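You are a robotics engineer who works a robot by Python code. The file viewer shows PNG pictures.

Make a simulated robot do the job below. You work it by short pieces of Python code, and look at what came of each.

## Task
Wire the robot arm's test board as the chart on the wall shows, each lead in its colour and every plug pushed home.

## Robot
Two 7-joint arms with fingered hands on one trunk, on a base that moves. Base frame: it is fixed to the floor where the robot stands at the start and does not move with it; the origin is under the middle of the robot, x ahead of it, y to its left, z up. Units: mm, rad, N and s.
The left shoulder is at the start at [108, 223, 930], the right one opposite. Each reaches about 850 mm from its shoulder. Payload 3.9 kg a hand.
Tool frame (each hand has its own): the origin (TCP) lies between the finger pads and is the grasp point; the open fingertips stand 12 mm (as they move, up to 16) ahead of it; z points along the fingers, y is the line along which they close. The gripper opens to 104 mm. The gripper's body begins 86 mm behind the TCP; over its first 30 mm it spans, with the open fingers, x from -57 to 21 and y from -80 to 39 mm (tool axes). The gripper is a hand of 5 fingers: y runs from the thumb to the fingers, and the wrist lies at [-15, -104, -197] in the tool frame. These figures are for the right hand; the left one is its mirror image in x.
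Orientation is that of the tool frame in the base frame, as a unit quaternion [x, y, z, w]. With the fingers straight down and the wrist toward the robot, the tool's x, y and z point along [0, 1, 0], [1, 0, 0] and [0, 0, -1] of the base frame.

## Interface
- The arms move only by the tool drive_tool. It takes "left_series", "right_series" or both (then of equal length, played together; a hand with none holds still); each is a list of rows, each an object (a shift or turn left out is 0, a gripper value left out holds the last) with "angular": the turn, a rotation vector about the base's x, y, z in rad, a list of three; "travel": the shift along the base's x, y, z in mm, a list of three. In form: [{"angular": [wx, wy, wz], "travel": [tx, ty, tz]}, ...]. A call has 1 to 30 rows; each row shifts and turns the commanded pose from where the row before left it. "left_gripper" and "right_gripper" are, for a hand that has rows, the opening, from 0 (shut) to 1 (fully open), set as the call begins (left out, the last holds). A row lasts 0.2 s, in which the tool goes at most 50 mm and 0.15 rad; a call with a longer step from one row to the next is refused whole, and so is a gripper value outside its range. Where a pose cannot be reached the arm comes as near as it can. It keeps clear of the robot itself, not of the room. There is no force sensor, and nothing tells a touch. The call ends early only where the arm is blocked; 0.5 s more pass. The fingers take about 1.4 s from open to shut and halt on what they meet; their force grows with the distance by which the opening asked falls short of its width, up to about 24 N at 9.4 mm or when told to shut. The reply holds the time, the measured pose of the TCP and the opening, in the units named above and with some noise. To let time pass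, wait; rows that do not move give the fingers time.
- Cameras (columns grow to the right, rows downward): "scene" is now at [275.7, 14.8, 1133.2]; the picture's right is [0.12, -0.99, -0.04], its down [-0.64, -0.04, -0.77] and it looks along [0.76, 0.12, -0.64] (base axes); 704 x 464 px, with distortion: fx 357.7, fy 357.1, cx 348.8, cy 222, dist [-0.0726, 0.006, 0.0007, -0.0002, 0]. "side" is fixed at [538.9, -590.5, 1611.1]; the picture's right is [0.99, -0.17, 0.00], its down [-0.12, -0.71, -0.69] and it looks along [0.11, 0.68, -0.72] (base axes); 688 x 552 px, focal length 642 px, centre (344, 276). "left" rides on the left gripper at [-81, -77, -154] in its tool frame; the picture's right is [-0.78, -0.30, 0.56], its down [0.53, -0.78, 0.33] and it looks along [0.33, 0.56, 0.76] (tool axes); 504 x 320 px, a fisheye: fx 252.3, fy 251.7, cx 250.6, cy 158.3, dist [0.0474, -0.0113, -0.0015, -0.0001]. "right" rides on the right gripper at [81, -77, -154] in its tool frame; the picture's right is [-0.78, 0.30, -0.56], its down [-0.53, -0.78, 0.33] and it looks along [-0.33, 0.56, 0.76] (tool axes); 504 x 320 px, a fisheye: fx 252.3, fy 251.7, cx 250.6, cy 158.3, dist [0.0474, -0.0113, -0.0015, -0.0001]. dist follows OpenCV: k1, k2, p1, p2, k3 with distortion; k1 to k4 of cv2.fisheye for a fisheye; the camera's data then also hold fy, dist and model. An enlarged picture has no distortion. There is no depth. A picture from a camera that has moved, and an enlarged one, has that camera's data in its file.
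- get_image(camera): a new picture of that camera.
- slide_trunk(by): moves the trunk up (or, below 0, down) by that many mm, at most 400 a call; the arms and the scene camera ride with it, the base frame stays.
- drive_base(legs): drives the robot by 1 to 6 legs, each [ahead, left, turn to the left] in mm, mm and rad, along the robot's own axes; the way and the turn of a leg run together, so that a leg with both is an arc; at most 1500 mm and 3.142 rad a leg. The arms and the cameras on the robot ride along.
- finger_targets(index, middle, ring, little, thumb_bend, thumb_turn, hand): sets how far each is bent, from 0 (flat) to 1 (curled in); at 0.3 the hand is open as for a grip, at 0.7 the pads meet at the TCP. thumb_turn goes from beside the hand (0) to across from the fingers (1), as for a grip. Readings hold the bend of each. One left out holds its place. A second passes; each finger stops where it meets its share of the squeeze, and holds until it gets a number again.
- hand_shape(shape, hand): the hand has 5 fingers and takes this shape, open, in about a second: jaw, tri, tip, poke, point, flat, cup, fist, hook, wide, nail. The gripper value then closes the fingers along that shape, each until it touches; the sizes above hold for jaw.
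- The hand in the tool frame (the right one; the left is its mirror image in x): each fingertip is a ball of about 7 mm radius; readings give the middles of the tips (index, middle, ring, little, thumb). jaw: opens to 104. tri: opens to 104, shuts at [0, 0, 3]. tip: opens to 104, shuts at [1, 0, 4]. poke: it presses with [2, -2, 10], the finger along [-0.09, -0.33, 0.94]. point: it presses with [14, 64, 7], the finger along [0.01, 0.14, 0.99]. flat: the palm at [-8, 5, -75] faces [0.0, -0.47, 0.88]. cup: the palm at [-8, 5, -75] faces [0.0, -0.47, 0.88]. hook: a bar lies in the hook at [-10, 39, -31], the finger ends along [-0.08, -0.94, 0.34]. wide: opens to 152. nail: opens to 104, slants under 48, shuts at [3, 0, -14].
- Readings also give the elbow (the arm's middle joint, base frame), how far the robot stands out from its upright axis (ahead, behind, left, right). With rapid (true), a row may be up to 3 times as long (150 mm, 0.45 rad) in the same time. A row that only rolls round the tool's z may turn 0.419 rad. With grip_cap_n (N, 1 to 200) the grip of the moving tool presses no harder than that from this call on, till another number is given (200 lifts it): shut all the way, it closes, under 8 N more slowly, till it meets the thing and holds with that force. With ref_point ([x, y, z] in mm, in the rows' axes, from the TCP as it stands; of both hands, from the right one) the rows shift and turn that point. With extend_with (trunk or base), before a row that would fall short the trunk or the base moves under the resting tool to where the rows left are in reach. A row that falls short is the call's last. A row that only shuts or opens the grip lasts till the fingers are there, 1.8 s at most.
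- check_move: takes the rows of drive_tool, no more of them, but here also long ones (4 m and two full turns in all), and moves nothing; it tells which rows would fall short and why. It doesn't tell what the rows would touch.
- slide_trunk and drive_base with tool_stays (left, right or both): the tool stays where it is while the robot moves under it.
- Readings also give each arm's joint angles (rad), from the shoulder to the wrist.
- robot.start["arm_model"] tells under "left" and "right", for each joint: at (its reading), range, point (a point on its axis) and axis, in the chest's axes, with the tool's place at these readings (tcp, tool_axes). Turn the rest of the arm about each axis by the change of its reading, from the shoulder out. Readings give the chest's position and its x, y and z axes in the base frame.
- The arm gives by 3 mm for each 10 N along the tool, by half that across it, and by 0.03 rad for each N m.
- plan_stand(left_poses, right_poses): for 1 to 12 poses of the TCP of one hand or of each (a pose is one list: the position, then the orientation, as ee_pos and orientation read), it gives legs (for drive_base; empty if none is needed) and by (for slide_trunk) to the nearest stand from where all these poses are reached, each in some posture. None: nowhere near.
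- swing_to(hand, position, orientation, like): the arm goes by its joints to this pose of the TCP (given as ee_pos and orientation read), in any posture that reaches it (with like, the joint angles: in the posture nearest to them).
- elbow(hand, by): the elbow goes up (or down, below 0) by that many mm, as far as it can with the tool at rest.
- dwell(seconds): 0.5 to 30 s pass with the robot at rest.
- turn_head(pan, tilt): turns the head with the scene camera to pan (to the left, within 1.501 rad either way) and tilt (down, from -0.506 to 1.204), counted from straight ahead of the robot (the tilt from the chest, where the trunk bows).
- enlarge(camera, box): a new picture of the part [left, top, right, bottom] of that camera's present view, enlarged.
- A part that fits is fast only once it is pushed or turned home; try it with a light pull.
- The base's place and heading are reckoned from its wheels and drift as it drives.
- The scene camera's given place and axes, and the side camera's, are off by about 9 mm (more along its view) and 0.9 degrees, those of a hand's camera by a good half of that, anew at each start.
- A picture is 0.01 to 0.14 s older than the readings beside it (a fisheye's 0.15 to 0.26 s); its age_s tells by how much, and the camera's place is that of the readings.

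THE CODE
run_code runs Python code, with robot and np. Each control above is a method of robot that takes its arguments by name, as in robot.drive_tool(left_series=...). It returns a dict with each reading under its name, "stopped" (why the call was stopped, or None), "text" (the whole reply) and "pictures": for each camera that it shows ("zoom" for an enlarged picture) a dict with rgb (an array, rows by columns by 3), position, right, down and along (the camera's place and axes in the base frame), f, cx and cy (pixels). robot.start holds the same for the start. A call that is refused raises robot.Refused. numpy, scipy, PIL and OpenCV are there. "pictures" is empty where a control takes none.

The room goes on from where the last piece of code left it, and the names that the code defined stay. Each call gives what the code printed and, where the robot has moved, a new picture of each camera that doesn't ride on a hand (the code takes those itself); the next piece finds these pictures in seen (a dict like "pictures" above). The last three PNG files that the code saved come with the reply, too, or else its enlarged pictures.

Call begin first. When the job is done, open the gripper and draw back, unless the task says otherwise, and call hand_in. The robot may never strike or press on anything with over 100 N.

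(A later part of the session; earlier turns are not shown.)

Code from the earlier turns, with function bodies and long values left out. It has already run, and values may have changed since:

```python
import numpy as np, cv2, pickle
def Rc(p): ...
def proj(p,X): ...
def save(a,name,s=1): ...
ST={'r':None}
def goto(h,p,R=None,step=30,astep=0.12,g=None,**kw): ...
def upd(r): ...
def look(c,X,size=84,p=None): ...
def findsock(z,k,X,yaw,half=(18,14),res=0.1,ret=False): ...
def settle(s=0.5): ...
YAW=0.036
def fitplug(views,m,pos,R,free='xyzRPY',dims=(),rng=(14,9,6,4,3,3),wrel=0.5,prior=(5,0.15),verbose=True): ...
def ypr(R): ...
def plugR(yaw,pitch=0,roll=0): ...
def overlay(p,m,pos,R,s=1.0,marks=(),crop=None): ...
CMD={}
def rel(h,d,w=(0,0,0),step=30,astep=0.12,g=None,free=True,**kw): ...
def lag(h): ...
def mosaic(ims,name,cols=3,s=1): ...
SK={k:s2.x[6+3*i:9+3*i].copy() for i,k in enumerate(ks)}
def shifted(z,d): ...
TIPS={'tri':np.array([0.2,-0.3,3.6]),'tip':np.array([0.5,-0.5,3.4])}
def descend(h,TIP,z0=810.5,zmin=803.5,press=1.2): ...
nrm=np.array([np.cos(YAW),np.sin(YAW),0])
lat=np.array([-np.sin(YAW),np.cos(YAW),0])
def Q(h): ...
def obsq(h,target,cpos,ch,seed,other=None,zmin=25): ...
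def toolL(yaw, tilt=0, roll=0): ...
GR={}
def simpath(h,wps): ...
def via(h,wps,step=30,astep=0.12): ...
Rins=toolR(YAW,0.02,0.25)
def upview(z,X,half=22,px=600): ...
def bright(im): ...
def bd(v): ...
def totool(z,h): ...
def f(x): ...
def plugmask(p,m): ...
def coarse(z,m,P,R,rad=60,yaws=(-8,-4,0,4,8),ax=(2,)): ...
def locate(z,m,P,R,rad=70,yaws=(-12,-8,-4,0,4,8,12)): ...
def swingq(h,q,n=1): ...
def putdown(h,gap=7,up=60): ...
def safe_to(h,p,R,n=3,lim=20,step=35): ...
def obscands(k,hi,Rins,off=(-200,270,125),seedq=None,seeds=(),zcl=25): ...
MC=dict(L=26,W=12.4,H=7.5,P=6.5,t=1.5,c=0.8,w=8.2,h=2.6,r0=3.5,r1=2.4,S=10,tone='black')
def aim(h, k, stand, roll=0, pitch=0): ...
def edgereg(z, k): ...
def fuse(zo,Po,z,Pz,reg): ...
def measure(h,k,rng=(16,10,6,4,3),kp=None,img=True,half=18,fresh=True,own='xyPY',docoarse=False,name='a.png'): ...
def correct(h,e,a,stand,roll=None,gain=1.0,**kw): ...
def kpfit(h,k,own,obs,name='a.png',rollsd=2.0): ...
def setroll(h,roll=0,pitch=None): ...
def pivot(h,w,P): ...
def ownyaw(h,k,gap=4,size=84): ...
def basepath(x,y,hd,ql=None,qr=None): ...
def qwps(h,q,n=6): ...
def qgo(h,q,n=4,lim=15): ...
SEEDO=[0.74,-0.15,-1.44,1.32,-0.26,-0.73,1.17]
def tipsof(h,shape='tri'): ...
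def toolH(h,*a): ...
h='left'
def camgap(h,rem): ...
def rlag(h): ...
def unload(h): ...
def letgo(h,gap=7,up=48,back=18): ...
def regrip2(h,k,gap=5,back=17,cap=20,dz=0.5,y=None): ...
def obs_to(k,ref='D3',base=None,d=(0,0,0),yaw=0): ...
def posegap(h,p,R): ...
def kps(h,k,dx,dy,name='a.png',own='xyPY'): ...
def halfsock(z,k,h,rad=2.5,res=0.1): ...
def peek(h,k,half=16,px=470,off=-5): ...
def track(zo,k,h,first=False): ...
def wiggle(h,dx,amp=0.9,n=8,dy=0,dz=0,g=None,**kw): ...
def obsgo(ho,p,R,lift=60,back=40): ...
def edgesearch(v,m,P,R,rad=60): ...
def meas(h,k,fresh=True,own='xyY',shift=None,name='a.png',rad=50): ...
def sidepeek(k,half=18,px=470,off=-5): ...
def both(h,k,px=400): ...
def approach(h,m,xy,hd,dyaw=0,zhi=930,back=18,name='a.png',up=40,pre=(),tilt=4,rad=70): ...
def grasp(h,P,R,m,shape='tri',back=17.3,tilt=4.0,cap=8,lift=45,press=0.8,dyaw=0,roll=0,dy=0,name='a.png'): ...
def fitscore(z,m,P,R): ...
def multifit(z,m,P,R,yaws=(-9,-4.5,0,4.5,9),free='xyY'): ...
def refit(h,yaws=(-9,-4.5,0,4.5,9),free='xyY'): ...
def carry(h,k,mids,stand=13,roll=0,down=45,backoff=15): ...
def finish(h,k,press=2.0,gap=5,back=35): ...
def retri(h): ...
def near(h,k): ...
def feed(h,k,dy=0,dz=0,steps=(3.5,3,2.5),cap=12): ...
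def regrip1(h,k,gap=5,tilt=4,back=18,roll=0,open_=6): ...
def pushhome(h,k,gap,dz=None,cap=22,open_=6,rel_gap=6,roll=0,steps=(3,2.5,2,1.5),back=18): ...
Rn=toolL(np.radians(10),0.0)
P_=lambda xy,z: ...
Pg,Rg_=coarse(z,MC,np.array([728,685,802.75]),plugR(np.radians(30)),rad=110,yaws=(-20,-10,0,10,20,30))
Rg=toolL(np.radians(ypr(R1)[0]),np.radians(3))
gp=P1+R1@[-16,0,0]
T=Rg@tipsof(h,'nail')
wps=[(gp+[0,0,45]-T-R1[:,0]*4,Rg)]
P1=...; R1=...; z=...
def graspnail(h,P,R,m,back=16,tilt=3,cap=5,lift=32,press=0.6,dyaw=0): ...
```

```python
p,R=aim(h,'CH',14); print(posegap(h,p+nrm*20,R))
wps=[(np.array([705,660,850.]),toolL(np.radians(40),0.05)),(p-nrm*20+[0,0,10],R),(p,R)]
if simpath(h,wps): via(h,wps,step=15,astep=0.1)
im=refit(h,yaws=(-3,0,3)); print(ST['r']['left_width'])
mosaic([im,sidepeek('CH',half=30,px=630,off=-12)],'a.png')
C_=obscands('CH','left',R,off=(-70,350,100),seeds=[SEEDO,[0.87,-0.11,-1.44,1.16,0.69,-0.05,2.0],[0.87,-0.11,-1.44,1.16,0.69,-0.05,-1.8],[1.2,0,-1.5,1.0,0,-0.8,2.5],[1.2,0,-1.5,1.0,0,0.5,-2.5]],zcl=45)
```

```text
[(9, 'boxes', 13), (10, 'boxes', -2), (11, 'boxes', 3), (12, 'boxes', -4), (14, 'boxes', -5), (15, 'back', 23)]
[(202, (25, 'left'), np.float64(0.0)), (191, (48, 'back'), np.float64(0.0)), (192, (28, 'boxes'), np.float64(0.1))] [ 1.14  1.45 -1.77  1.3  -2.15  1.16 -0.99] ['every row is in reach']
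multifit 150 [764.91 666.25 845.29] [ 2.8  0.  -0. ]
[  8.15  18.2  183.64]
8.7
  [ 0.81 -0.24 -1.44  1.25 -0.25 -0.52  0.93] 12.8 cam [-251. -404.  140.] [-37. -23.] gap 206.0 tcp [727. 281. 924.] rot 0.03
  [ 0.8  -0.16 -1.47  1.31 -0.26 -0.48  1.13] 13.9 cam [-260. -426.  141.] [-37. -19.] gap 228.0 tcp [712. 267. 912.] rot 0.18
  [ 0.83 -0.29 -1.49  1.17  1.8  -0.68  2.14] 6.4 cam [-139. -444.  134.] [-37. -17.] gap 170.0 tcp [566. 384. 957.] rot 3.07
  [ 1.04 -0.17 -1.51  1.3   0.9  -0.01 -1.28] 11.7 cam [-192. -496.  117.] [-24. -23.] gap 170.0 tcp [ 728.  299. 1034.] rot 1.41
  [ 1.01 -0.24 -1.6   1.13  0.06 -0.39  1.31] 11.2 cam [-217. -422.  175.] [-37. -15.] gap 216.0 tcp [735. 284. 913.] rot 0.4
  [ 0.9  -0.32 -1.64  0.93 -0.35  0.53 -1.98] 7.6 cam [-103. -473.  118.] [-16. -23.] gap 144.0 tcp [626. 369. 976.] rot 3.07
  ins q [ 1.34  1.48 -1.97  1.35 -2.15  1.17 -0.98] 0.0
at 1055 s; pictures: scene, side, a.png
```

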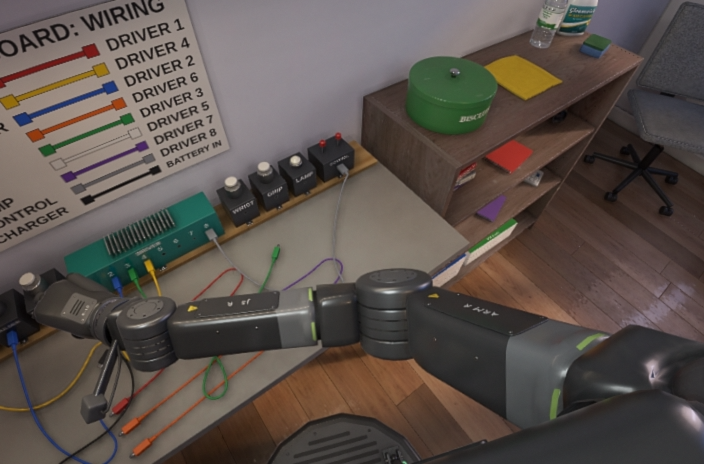

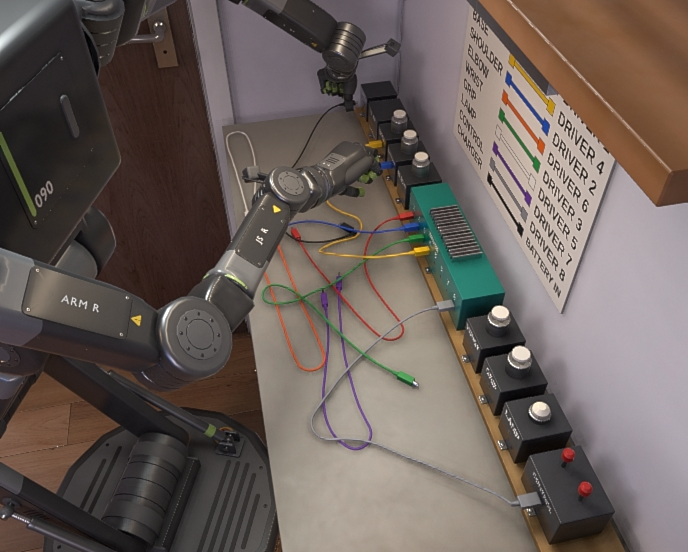

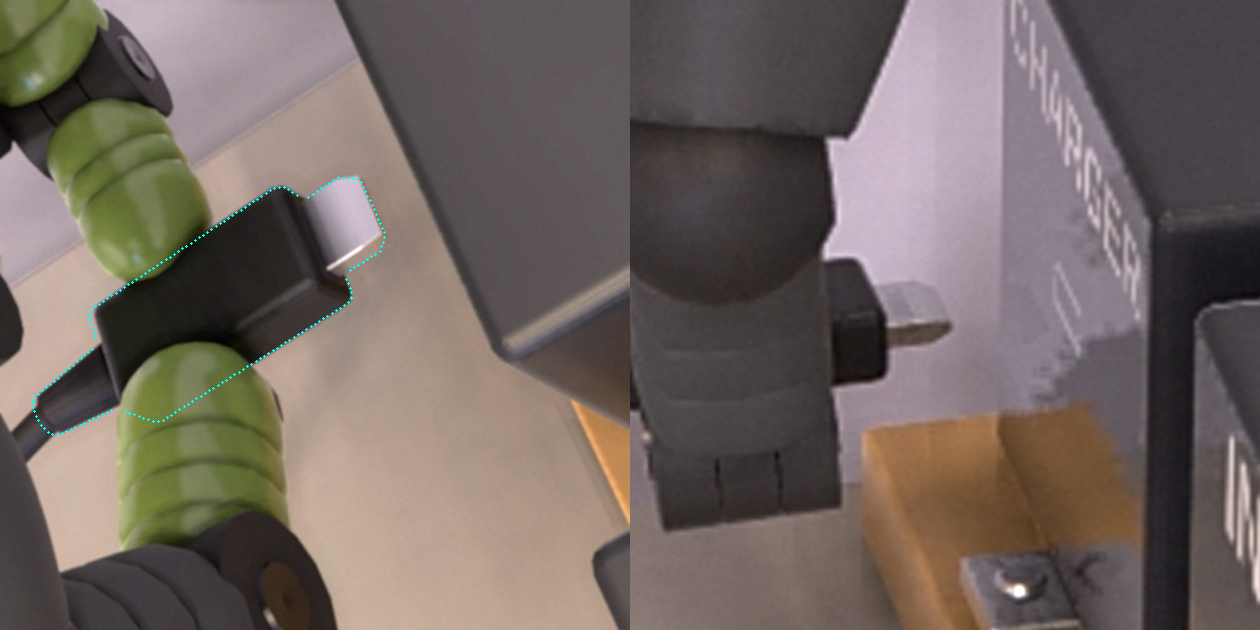

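```python
import inspect
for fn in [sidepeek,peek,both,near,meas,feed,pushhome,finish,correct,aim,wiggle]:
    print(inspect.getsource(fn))
print(CMD)
```

```text
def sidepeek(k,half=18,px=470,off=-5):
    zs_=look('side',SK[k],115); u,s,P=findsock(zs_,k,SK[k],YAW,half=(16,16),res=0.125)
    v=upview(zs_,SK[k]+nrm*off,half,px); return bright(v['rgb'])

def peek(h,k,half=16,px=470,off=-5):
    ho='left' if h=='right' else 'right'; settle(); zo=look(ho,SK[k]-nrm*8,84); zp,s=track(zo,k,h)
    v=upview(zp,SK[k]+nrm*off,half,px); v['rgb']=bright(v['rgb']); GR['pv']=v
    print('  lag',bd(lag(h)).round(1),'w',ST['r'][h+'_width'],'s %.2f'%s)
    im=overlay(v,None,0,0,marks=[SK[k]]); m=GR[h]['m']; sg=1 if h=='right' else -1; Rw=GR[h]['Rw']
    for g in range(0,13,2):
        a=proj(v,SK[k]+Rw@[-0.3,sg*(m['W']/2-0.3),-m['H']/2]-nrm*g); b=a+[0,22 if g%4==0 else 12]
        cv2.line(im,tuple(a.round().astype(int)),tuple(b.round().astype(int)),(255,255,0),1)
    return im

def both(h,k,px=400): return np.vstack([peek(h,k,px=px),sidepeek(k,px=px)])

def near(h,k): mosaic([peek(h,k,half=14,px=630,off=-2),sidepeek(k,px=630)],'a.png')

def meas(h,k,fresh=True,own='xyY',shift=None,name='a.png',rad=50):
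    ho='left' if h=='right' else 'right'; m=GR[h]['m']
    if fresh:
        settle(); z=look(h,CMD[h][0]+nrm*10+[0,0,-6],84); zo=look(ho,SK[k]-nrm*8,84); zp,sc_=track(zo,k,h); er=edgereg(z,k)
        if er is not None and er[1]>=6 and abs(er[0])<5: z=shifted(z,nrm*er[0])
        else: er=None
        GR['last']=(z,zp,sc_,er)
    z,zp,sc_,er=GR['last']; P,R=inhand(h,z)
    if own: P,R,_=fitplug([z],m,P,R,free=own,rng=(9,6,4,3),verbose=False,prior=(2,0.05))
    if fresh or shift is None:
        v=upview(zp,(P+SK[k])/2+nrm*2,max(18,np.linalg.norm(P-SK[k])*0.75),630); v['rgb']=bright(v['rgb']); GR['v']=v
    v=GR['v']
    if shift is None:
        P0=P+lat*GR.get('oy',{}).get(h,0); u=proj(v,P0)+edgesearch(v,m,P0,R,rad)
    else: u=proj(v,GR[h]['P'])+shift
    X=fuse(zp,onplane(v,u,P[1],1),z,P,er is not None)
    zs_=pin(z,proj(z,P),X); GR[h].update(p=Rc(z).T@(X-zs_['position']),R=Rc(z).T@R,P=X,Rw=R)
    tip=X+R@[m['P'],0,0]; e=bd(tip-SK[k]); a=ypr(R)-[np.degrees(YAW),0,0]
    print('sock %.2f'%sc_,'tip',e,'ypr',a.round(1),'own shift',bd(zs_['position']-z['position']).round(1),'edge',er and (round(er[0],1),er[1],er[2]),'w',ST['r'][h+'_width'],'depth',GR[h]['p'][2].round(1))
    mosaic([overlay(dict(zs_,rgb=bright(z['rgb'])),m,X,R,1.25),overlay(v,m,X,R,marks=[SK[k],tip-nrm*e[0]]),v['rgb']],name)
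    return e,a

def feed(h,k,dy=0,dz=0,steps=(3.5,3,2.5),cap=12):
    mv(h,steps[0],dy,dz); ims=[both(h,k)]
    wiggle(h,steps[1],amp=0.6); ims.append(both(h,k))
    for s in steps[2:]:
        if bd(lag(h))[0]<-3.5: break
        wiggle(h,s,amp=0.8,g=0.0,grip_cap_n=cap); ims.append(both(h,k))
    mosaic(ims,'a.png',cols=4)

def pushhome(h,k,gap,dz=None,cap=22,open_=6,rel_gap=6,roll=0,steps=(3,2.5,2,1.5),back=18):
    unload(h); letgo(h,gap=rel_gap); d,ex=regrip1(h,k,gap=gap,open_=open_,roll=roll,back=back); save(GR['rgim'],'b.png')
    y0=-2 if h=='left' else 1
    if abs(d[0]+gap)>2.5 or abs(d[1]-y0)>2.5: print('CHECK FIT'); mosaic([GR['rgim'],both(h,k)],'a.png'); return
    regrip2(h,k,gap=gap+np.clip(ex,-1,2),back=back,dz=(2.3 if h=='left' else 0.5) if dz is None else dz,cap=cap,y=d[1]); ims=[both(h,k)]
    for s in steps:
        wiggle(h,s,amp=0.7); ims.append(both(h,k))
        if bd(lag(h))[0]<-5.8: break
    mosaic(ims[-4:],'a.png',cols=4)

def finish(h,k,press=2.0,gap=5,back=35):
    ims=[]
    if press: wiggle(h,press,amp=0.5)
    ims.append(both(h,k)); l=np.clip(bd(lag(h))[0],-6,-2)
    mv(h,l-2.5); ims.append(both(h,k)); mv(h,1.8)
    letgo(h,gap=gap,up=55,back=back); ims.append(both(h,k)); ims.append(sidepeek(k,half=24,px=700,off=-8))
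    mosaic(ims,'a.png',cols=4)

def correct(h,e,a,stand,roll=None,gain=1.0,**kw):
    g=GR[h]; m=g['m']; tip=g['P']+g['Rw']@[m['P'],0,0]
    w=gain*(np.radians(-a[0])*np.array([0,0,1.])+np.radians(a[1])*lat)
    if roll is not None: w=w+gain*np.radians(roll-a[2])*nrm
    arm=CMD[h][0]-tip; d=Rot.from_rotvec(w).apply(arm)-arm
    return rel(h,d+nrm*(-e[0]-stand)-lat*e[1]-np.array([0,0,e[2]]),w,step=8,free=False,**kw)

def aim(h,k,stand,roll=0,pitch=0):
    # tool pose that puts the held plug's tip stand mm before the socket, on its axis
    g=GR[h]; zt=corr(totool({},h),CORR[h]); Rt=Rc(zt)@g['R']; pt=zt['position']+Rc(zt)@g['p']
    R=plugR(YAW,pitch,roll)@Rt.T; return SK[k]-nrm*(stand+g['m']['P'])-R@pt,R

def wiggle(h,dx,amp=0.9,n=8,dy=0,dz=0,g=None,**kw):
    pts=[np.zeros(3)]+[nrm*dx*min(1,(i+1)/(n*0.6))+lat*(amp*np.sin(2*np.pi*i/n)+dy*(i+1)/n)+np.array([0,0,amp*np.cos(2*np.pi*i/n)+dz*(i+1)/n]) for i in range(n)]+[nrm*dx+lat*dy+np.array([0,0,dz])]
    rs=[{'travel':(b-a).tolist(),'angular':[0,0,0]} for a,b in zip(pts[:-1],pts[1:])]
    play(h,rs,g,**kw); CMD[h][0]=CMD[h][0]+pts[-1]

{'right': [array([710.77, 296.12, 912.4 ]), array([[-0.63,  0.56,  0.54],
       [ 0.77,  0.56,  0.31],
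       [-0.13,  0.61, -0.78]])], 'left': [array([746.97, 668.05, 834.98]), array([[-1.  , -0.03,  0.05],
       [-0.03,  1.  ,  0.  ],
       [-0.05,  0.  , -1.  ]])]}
at 1055 s; pictures: none, as the robot has not moved
```

```python
h='left';k='CH'
near(h,k)
z=look(h,CMD[h][0]+nrm*10+[0,0,-6],100)
save(bright(z['rgb']),'b.png')
print(SK['CH'],GR[h]['m'],nrm,lat,np.degrees(YAW))
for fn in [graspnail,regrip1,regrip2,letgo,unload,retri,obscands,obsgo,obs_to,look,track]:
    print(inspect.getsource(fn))
```

```text
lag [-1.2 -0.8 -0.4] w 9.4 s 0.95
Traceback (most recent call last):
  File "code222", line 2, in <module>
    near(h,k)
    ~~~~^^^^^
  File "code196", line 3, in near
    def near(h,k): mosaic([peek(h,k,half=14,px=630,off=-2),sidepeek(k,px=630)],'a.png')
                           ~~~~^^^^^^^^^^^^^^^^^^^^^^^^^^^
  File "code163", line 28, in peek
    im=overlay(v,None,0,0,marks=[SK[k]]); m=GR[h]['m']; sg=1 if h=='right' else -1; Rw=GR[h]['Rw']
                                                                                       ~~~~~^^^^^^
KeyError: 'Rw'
at 1056 s; pictures: scene, side, 2327_zoom.png
```

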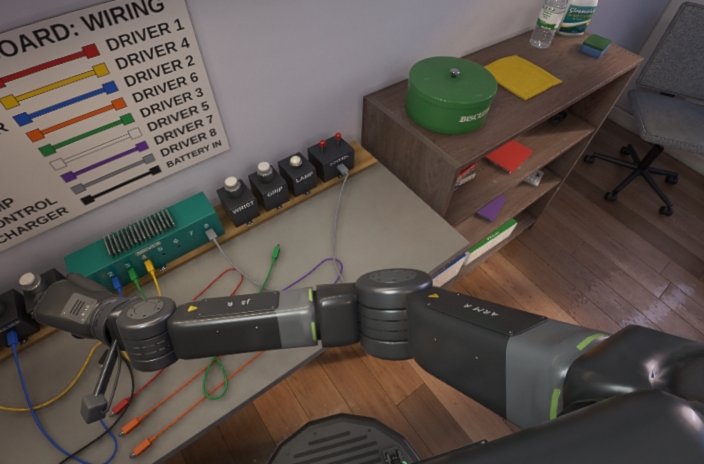

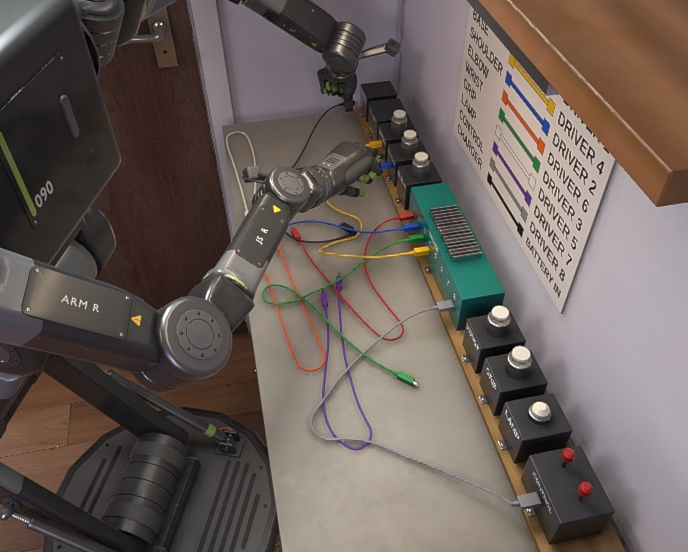

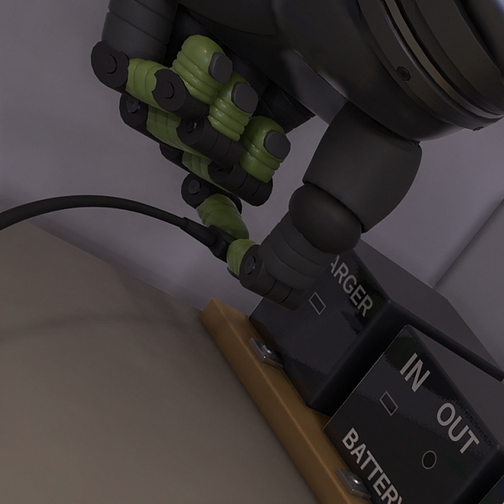

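```python
z=look(h,CMD[h][0]+nrm*10+[0,0,-6],100)
mosaic([sidepeek(k,px=630),cv2.resize(bright(z['rgb']),(630,630))],'a.png')
print(SK['CH'],GR[h].keys(),GR[h]['m'],nrm,lat,np.degrees(YAW))
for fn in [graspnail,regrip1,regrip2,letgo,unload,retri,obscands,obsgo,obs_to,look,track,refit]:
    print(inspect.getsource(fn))
```

```text
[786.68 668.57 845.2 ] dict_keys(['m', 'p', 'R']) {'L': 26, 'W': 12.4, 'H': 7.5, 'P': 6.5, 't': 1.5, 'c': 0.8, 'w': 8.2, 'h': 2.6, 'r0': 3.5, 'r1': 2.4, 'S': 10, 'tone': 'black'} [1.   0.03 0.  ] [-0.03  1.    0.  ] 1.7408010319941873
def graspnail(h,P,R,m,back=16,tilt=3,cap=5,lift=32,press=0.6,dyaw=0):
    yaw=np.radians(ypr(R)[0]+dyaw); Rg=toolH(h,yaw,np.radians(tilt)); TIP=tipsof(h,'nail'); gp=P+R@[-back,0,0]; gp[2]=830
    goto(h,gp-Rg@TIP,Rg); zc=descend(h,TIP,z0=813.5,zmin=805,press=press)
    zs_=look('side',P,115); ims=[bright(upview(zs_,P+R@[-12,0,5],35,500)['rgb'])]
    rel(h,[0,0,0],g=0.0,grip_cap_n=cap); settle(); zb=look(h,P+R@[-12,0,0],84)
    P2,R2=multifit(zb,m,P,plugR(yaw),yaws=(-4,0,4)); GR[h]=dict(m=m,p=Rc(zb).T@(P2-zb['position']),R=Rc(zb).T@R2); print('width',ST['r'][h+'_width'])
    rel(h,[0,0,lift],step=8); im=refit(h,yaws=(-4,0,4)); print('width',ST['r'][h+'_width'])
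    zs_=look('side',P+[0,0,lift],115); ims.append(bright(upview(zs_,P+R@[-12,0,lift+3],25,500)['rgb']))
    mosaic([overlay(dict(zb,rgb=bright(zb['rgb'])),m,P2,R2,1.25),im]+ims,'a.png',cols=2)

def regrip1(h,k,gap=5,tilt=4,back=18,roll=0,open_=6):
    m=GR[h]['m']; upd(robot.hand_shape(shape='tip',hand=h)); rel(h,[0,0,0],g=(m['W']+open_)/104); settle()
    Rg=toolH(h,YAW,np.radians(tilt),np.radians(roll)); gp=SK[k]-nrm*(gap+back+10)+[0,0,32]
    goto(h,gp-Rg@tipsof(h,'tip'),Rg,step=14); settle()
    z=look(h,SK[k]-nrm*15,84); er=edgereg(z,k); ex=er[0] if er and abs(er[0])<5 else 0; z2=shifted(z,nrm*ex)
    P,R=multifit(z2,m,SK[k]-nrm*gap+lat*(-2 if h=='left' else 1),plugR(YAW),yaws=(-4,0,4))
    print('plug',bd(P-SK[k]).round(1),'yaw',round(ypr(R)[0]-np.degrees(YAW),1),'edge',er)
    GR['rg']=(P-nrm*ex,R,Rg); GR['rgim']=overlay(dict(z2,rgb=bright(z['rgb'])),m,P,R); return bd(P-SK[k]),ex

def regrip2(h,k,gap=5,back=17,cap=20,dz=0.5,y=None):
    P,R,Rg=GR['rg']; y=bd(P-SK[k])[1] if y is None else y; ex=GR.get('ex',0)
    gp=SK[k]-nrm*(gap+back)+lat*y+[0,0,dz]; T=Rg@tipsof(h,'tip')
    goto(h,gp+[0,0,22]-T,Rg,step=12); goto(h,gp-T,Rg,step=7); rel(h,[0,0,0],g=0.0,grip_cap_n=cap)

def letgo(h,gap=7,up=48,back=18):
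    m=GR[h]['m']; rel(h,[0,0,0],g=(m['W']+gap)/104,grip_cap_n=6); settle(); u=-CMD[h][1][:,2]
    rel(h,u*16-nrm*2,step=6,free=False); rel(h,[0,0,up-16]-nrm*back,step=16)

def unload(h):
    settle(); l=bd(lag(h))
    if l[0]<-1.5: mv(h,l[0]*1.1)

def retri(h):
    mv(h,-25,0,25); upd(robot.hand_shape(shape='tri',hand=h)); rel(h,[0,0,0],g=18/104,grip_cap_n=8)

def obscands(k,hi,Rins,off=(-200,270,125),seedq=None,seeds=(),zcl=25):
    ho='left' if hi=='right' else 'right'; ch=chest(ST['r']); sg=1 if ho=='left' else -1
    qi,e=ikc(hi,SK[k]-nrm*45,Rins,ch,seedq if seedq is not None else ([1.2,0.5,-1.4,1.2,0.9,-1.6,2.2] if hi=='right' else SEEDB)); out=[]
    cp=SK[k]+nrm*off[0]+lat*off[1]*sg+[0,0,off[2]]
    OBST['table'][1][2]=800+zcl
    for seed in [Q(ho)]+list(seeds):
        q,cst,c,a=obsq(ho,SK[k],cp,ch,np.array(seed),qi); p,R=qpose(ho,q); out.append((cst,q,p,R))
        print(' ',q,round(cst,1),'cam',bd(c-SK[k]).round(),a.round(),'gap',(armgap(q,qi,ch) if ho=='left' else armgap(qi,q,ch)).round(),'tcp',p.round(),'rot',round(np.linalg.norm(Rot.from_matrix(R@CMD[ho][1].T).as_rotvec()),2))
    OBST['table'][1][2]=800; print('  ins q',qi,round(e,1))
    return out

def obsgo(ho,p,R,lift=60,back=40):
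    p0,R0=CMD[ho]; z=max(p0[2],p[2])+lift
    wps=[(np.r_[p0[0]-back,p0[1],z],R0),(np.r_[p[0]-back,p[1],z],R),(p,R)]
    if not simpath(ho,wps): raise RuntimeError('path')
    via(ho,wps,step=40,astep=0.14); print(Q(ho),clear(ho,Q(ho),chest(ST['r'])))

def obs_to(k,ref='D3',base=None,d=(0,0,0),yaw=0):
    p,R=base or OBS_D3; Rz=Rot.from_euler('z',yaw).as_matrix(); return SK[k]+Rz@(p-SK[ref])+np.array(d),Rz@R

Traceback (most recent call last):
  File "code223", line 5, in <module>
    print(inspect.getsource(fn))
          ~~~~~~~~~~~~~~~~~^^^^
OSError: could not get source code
at 1056 s; pictures: a.png
```

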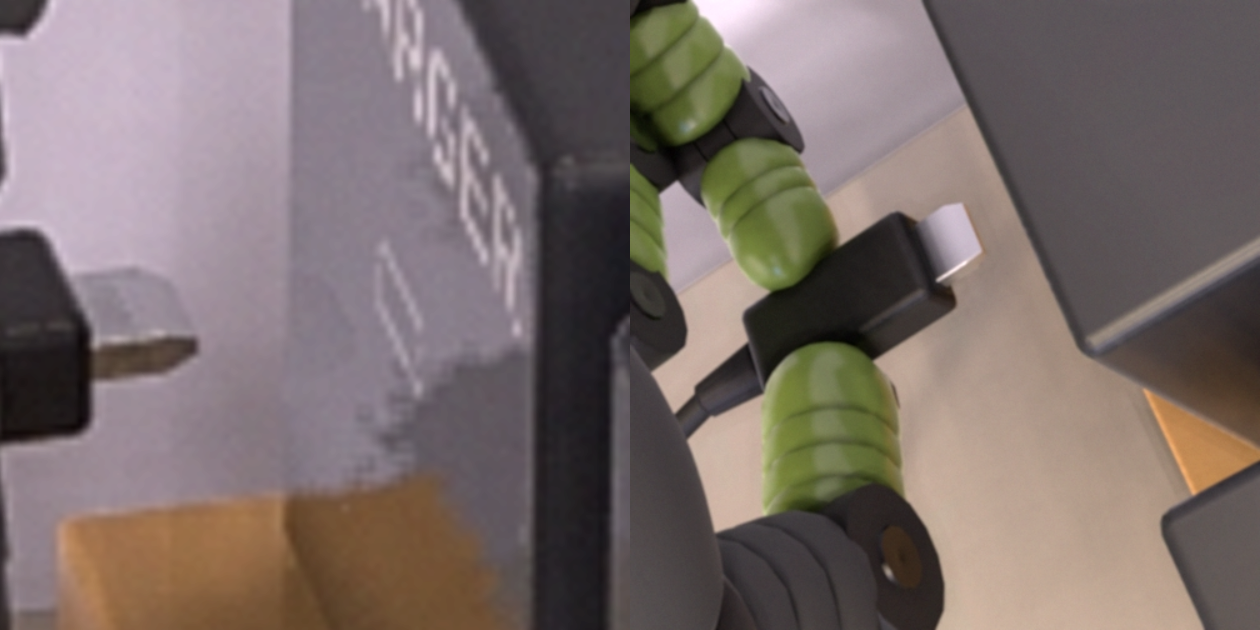

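```python
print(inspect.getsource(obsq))
print(Q('right'),Q('left'))
for c in C_: print(round(c[0],1),c[1],c[2].round())
Rins=CMD['left'][1]
for off in [(-130,400,130),(-150,450,170),(-120,480,200)]:
    print(off); D_=obscands('CH','left',Rins,off=off,seeds=[SEEDO],zcl=45)
```

```text
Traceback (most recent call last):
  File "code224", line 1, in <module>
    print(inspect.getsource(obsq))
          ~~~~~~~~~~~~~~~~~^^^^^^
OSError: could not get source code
at 1056 s; pictures: none, as the robot has not moved
```

```python
print(Q('right'),Q('left'))
for c in C_: print(round(c[0],1),c[1],c[2].round())
Rins=CMD['left'][1]; DD={}
for off in [(-130,400,130),(-150,450,170),(-120,480,200)]:
    print(off); DD[off]=obscands('CH','left',Rins,off=off,seeds=[SEEDO],zcl=45)
```

```text
[ 0.79 -0.26 -1.48  1.25 -0.25 -0.53  0.93] [ 1.09  1.46 -1.71  1.32 -2.16  1.16 -0.99]
12.8 [ 0.81 -0.24 -1.44  1.25 -0.25 -0.52  0.93] [727. 281. 924.]
13.9 [ 0.8  -0.16 -1.47  1.31 -0.26 -0.48  1.13] [712. 267. 912.]
6.4 [ 0.83 -0.29 -1.49  1.17  1.8  -0.68  2.14] [566. 384. 957.]
11.7 [ 1.04 -0.17 -1.51  1.3   0.9  -0.01 -1.28] [ 728.  299. 1034.]
11.2 [ 1.01 -0.24 -1.6   1.13  0.06 -0.39  1.31] [735. 284. 913.]
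7.6 [ 0.9  -0.32 -1.64  0.93 -0.35  0.53 -1.98] [626. 369. 976.]
(-130, 400, 130)
  [ 0.81 -0.24 -1.44  1.25 -0.25 -0.52  0.93] 5.8 cam [-251. -405.  140.] [-37. -23.] gap 207.0 tcp [726. 281. 924.] rot 0.03
  [ 0.79 -0.15 -1.46  1.32 -0.24 -0.47  1.21] 6.0 cam [-261. -427.  151.] [-37. -16.] gap 227.0 tcp [706. 271. 912.] rot 0.3
  ins q [ 1.34  1.48 -1.97  1.35 -2.14  1.17 -0.98] 0.0
(-150, 450, 170)
  [ 0.81 -0.23 -1.44  1.25 -0.24 -0.5   0.93] 4.9 cam [-250. -410.  139.] [-37. -23.] gap 211.0 tcp [728. 277. 924.] rot 0.03
  [ 0.78 -0.15 -1.44  1.33 -0.17 -0.46  1.3 ] 3.8 cam [-256. -431.  167.] [-37. -11.] gap 229.0 tcp [701. 273. 913.] rot 0.47
  ins q [ 1.34  1.48 -1.97  1.35 -2.14  1.17 -0.98] 0.0
(-120, 480, 200)
  [ 0.91 -0.16 -1.46  1.25 -0.13 -0.37  0.87] 5.5 cam [-233. -451.  144.] [-37. -23.] gap 233.0 tcp [746. 251. 936.] rot 0.09
  [ 0.8  -0.14 -1.39  1.32 -0.04 -0.41  1.36] 4.7 cam [-236. -447.  198.] [-37.  -3.] gap 229.0 tcp [710. 272. 935.] rot 0.67
  ins q [ 1.34  1.48 -1.97  1.35 -2.14  1.17 -0.98] 0.0
at 1056 s; pictures: none, as the robot has not moved
```

```python
zo=look('right',SK[k]+[0,0,0],60); zp,s=track(zo,k,h); print(s)
def faceview(z,c,half=(35,30),res=0.1):
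    ys=np.arange(half[0],-half[0],-res); zs=np.arange(half[1],-half[1],-res)
    Y,Z=np.meshgrid(ys,zs); X=c+Y[...,None]*lat+Z[...,None]*np.array([0,0,1.])
    d=X-z['position']; u=z['f']*(d@z['right'])/(d@z['along'])+z['cx']; v=z['f']*(d@z['down'])/(d@z['along'])+z['cy']
    return cv2.remap(z['rgb'],u.astype('f4'),v.astype('f4'),cv2.INTER_CUBIC)
fv=bright(faceview(zp,SK[k],(36,32),0.08))
for t in range(-35,36,5):
    x=int((36-t)/0.08); cv2.line(fv,(x,0),(x,12),(255,255,0),1); cv2.putText(fv,str(t),(x-10,26),0,0.4,(255,255,0))
for t in range(-30,31,5):
    y=int((32-t)/0.08); cv2.line(fv,(0,y),(12,y),(255,255,0),1); cv2.putText(fv,str(t),(14,y+4),0,0.4,(255,255,0))
save(fv,'a.png')
z=look(h,SK[k]+[0,0,12]-nrm*4,130); save(cv2.resize(bright(z['rgb']),None,fx=2,fy=2,interpolation=cv2.INTER_CUBIC),'b.png'); print(z['rgb'].shape,bd(z['position']-SK[k]))
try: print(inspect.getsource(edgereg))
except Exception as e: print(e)
```

```text
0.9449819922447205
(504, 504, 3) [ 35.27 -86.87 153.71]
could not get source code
at 1056 s; pictures: a.png, b.png
```

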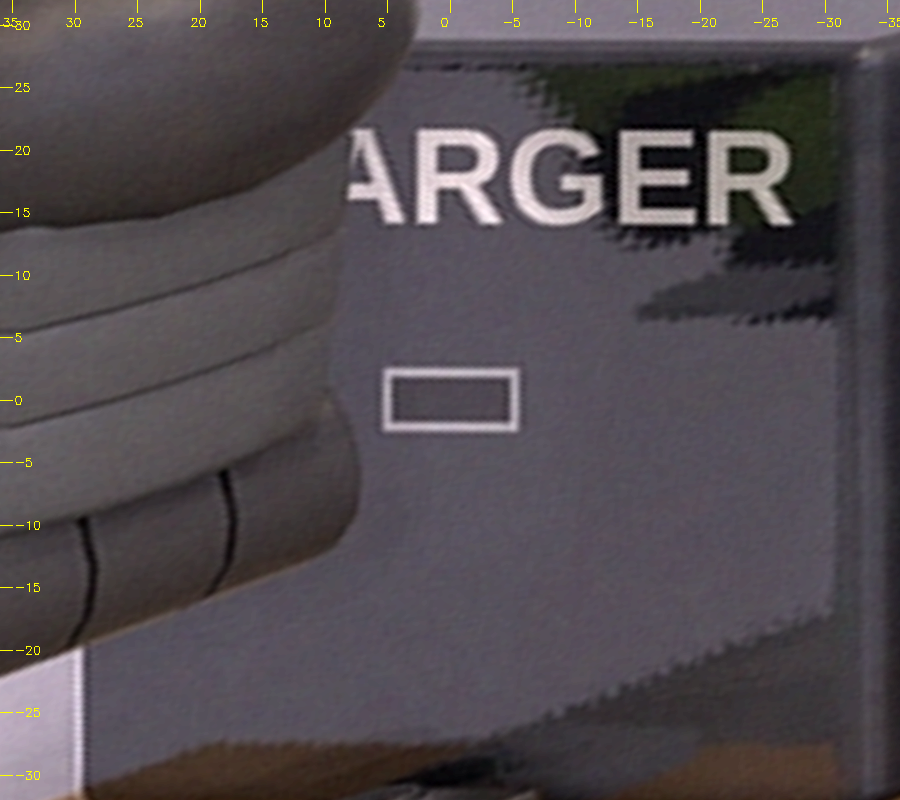

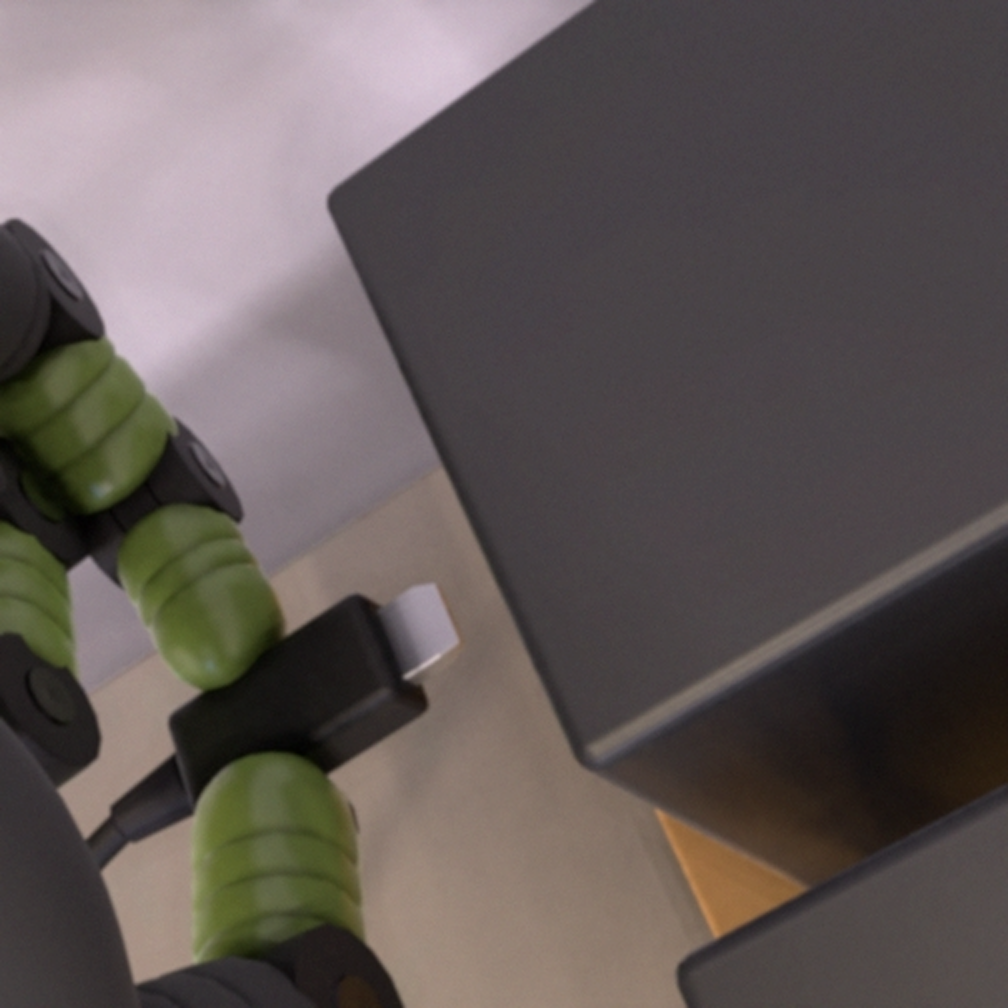

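```python
def topview(z,c,hx=(-30,20),hy=(-40,40),res=0.08):
    xs=np.arange(hx[0],hx[1],res); ys=np.arange(hy[1],hy[0],-res)
    Xx,Y=np.meshgrid(xs,ys); X=c+Y[...,None]*lat+Xx[...,None]*nrm
    d=X-z['position']; u=z['f']*(d@z['right'])/(d@z['along'])+z['cx']; v=z['f']*(d@z['down'])/(d@z['along'])+z['cy']
    im=bright(cv2.remap(z['rgb'],u.astype('f4'),v.astype('f4'),cv2.INTER_CUBIC)).copy()
    for t in range(int(np.ceil(hy[0])),int(hy[1])+1):
        y=int(round((hy[1]-t)/res)); cv2.line(im,(0,y),(14 if t%5==0 else 6,y),(255,255,0),1)
        if t%5==0: cv2.putText(im,str(t),(16,y+4),0,0.4,(255,255,0))
    for t in range(int(np.ceil(hx[0])),int(hx[1])+1):
        x=int(round((t-hx[0])/res)); cv2.line(im,(x,0),(x,14 if t%5==0 else 6),(255,255,0),1)
        if t%5==0: cv2.putText(im,str(t),(x-8,28),0,0.4,(255,255,0))
    return im
a_=topview(z,SK[k]+[0,0,27.9],(-10,20),(-40,40)); b_=topview(z,SK[k]+[0,0,1.3],(-50,0),(-40,40))
save(np.hstack([a_,b_]),'a.png')
zs_=look('side',SK[k],115); u,s,P=findsock(zs_,k,SK[k],YAW,half=(16,16),res=0.125); print(u,s,P,bd(zs_['position']-SK[k]))
v=upview(zs_,SK[k]+nrm*-8,16,800); v['rgb']=bright(v['rgb'])
im=v['rgb'].copy()
for dx in [0,-12]:
    w,hh=(5.3,2.5) if dx==0 else (4.1,1.3)
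    pts=np.array([proj(v,SK[k]+nrm*dx+lat*a*w+[0,0,b*hh]) for a,b in [(1,1),(1,-1),(-1,-1),(-1,1)]]); cv2.polylines(im,[pts.round().astype('i4')],True,(255,255,0),1)
for a,b in [(1,1),(-1,1),(-1,-1)]:
    cv2.line(im,tuple(proj(v,SK[k]+nrm*-12+lat*a*4.1+[0,0,b*1.3]).round().astype(int)),tuple(proj(v,SK[k]+nrm*-18.5+lat*a*4.1+[0,0,b*1.3]).round().astype(int)),(255,255,0),1)
save(im,'b.png')
```

```text
[343.99 277.06] 0.6074546575546265 [786.67 669.   844.52] [ -293.86 -1250.01   776.51]
at 1056 s; pictures: a.png, b.png
```

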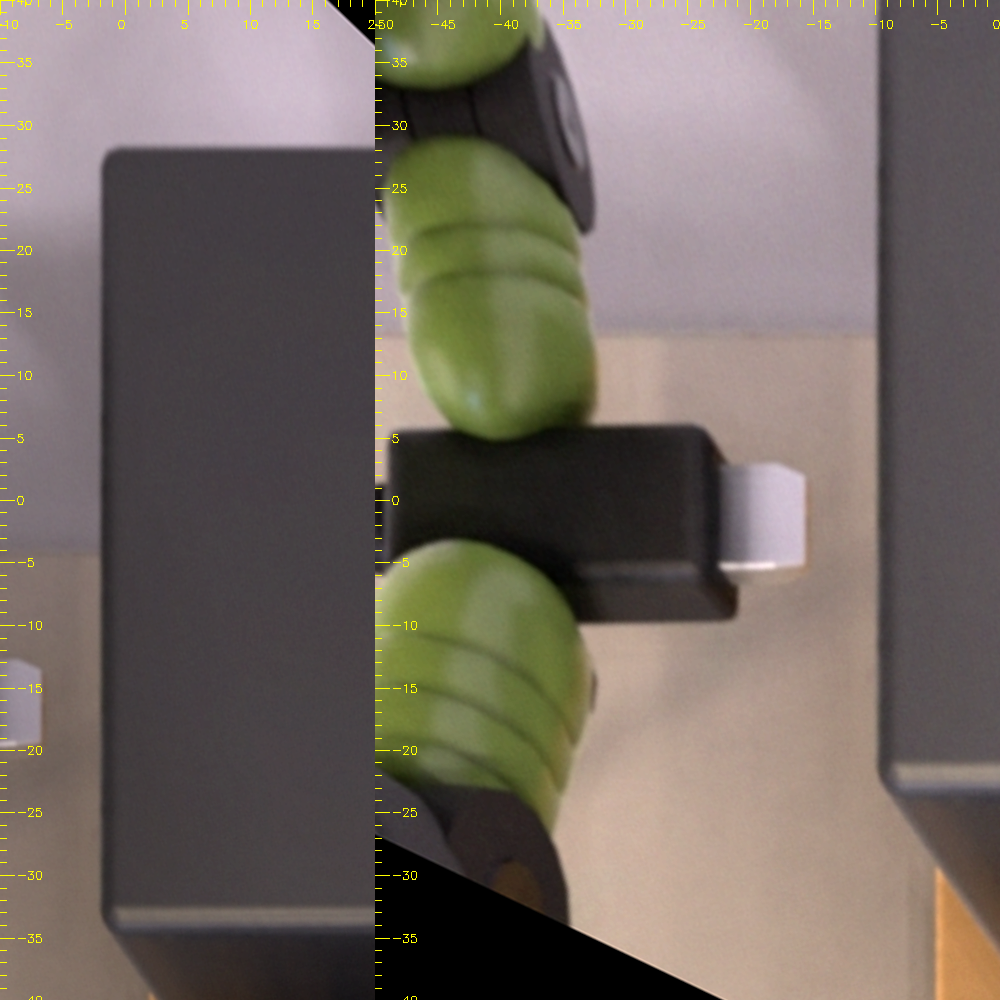

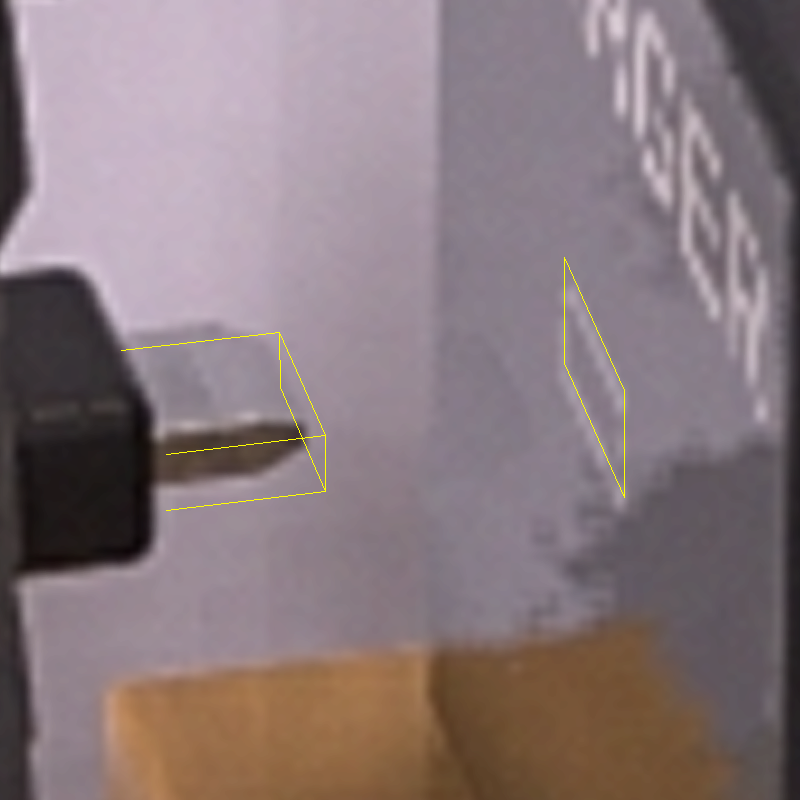

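```python
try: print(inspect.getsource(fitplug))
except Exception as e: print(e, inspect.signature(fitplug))
m=GR[h]['m']
z2=shifted(z,nrm*1.7+lat*2.8); zs2=shifted(zs_,SK[k]-P)
P0=SK[k]-nrm*19.3+lat*1.2+[0,0,0.9]; R0=plugR(YAW)
P1,R1,_=fitplug([z2,zs2],m,P0,R0,free='xyzYPR',rng=(8,6,4,3),verbose=True,prior=(2,0.08))
print(bd(P1+R1@[m['P'],0,0]-SK[k]),ypr(R1)-[np.degrees(YAW),0,0])
v=upview(zs2,SK[k]+nrm*-18,22,700); v['rgb']=bright(v['rgb']); v2=upview(z2,SK[k]+nrm*-26,22,700); v2['rgb']=bright(v2['rgb'])
mosaic([overlay(v,m,P1,R1,marks=[SK[k]]),overlay(v2,m,P1,R1)],'a.png')
```

```text
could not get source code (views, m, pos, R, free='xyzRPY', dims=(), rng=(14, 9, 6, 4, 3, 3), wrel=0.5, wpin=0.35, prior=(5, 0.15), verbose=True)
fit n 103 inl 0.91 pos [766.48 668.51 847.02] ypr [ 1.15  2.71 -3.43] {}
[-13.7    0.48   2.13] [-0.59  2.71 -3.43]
at 1056 s; pictures: a.png
```

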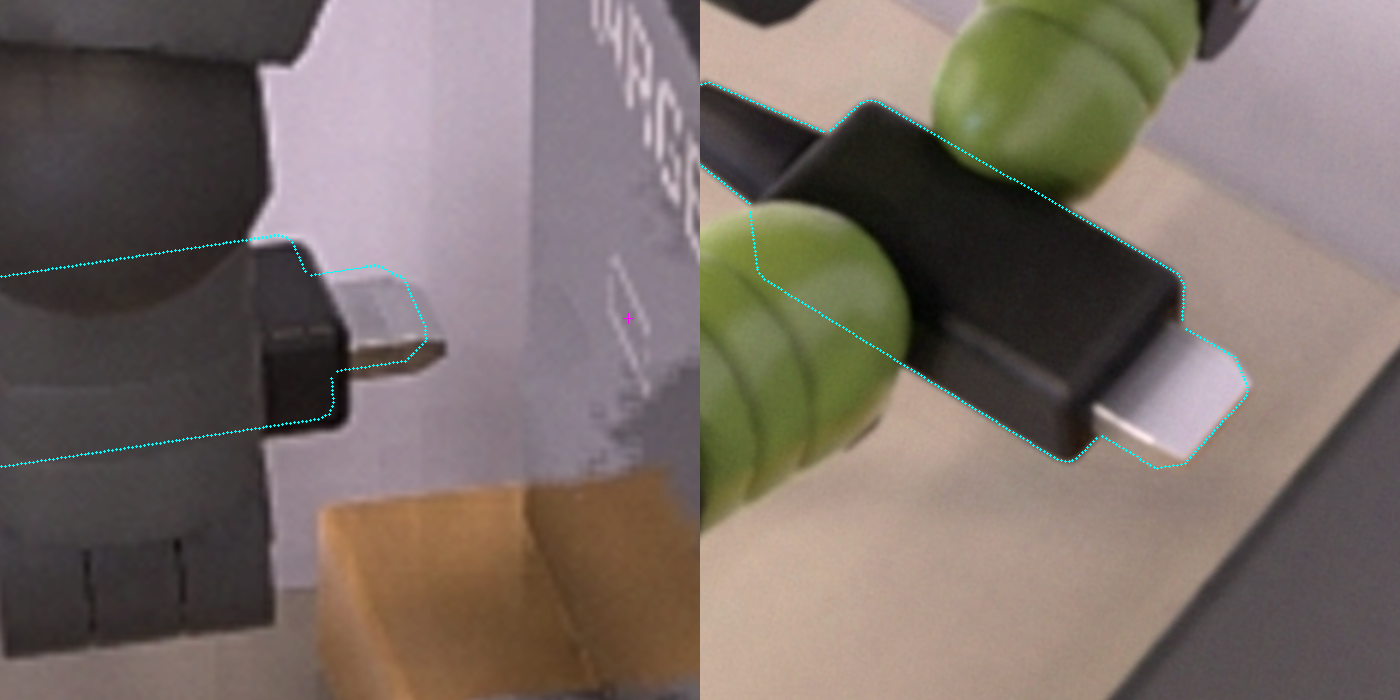

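```python
Rw=plugR(YAW+np.radians(1.5),np.radians(-2),0)
print(ypr(Rw))
GR[h]['P']=SK[k]-nrm*19.3+lat*1.1+[0,0,1.1]; GR[h]['Rw']=Rw
correct(h,np.array([-12.8,1.1,1.0]),np.array([1.5,-2,0]),2.5); settle()
def usbview(h,k,gap,half=12,own=True):
    zs_=look('side',SK[k],115); u,s,P=findsock(zs_,k,SK[k],YAW,half=(16,16),res=0.125); print('side sock',round(s,2),bd(P-SK[k]).round(1),'lag',bd(lag(h)).round(1),'w',ST['r'][h+'_width'])
    if s>0.45 and np.linalg.norm(P-SK[k])<4: GR['sP']=P-SK[k]
    zs2=shifted(zs_,-GR.get('sP',np.zeros(3)))
    v=upview(zs2,SK[k]+nrm*-4,half,700); v['rgb']=bright(v['rgb']); im=v['rgb'].copy()
    def L(a,b,c=(255,255,0)): cv2.line(im,tuple(proj(v,a).round().astype(int)),tuple(proj(v,b).round().astype(int)),c,1)
    for zz in (1.3,-1.3): L(SK[k]-lat*4.1+[0,0,zz]-nrm*(gap+6.5),SK[k]-lat*4.1+[0,0,zz])
    for g in range(0,14,2): L(SK[k]-lat*6.2+[0,0,-4.5]-nrm*g,SK[k]-lat*6.2+[0,0,-5.5 if g%4 else -6.5]-nrm*g)
    for a,b in [(1,1),(1,-1),(-1,-1),(-1,1)]: cv2.circle(im,tuple(proj(v,SK[k]+lat*a*5+[0,0,b*2.2]).round().astype(int)),2,(255,0,255),-1)
    ims=[im]
    if own:
        z=look(h,SK[k]+[0,0,12]-nrm*4,130); GR['oz']=z
        a_=topview(z,SK[k]+[0,0,27.9],(-8,8),(-38,32),0.1); b_=topview(z,SK[k]+[0,0,1.3],(-46,0),(-38,32),0.1); ims+=[a_,b_]
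    return np.hstack(ims)
save(usbview(h,k,2.5),'a.png')
```

```text
[ 3.24 -2.   -0.  ]
side sock 0.22 [ 0.  -0.  -0.3] lag [ 1. -1.  0.] w 9.4
at 1058 s; pictures: scene, side, a.png
```

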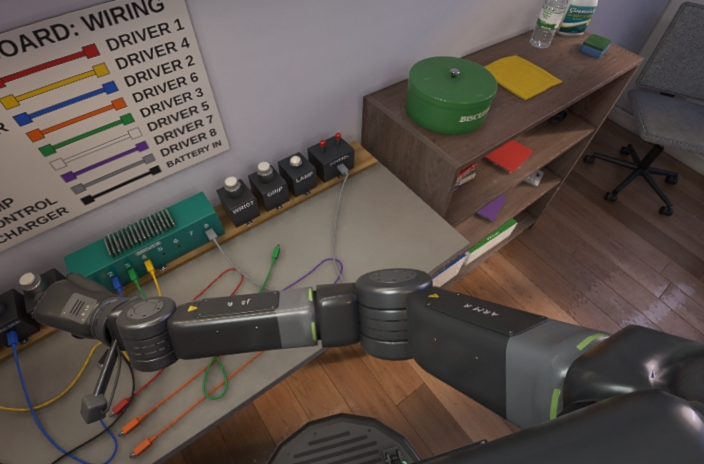

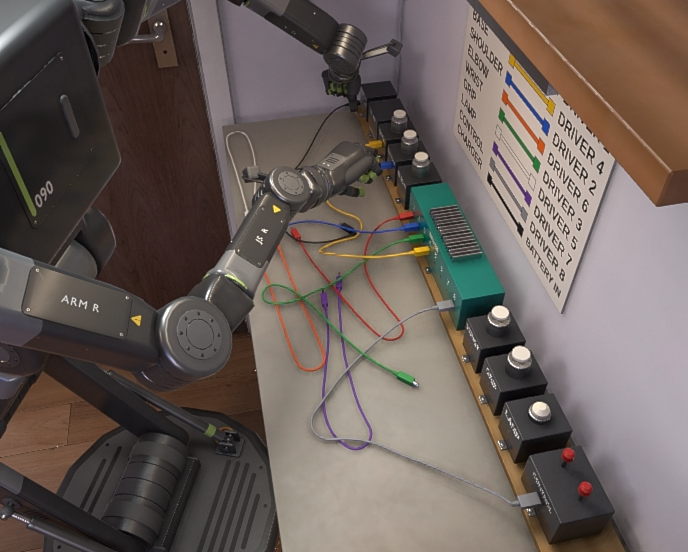

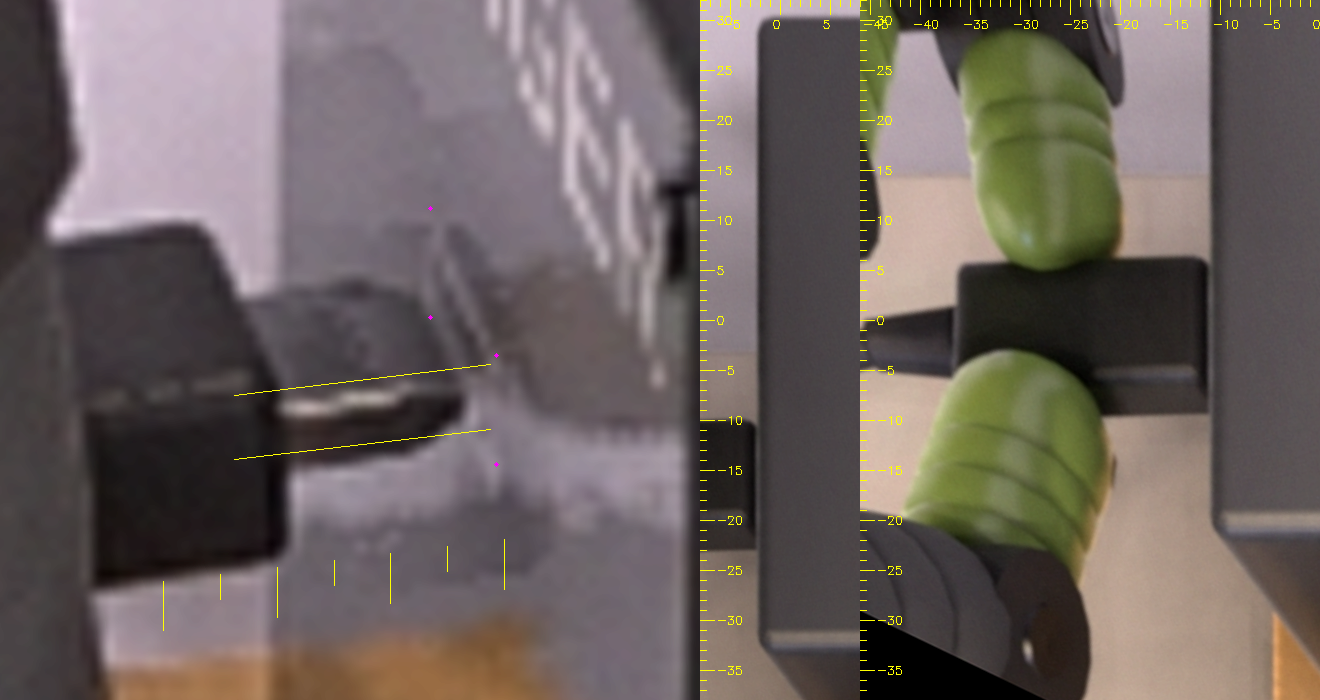

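```python
GR['sP']=np.array([0,0.43,-0.68])
def usbside(h,k,half=12,px=470):
    settle(); zs_=look('side',SK[k],115); zs2=shifted(zs_,-GR.get('sP',np.zeros(3))); print('  lag',bd(lag(h)).round(1),'w',ST['r'][h+'_width'])
    v=upview(zs2,SK[k]+nrm*-6,half,px); im=bright(v['rgb']).copy()
    def L(a,b,c=(255,255,0)): cv2.line(im,tuple(proj(v,a).round().astype(int)),tuple(proj(v,b).round().astype(int)),c,1)
    for g in range(0,14,2): L(SK[k]-lat*6.2+[0,0,-3.75]-nrm*g,SK[k]-lat*6.2+[0,0,-5 if g%4 else -6]-nrm*g)
    return im
wiggle(h,3.0,amp=0.4); settle(); save(usbview(h,k,0),'a.png')
```

```text
side sock 0.25 [-0.   0.  -0.7] lag [0.6 0.1 0.1] w 9.5
at 1060 s; pictures: scene, side, a.png
```

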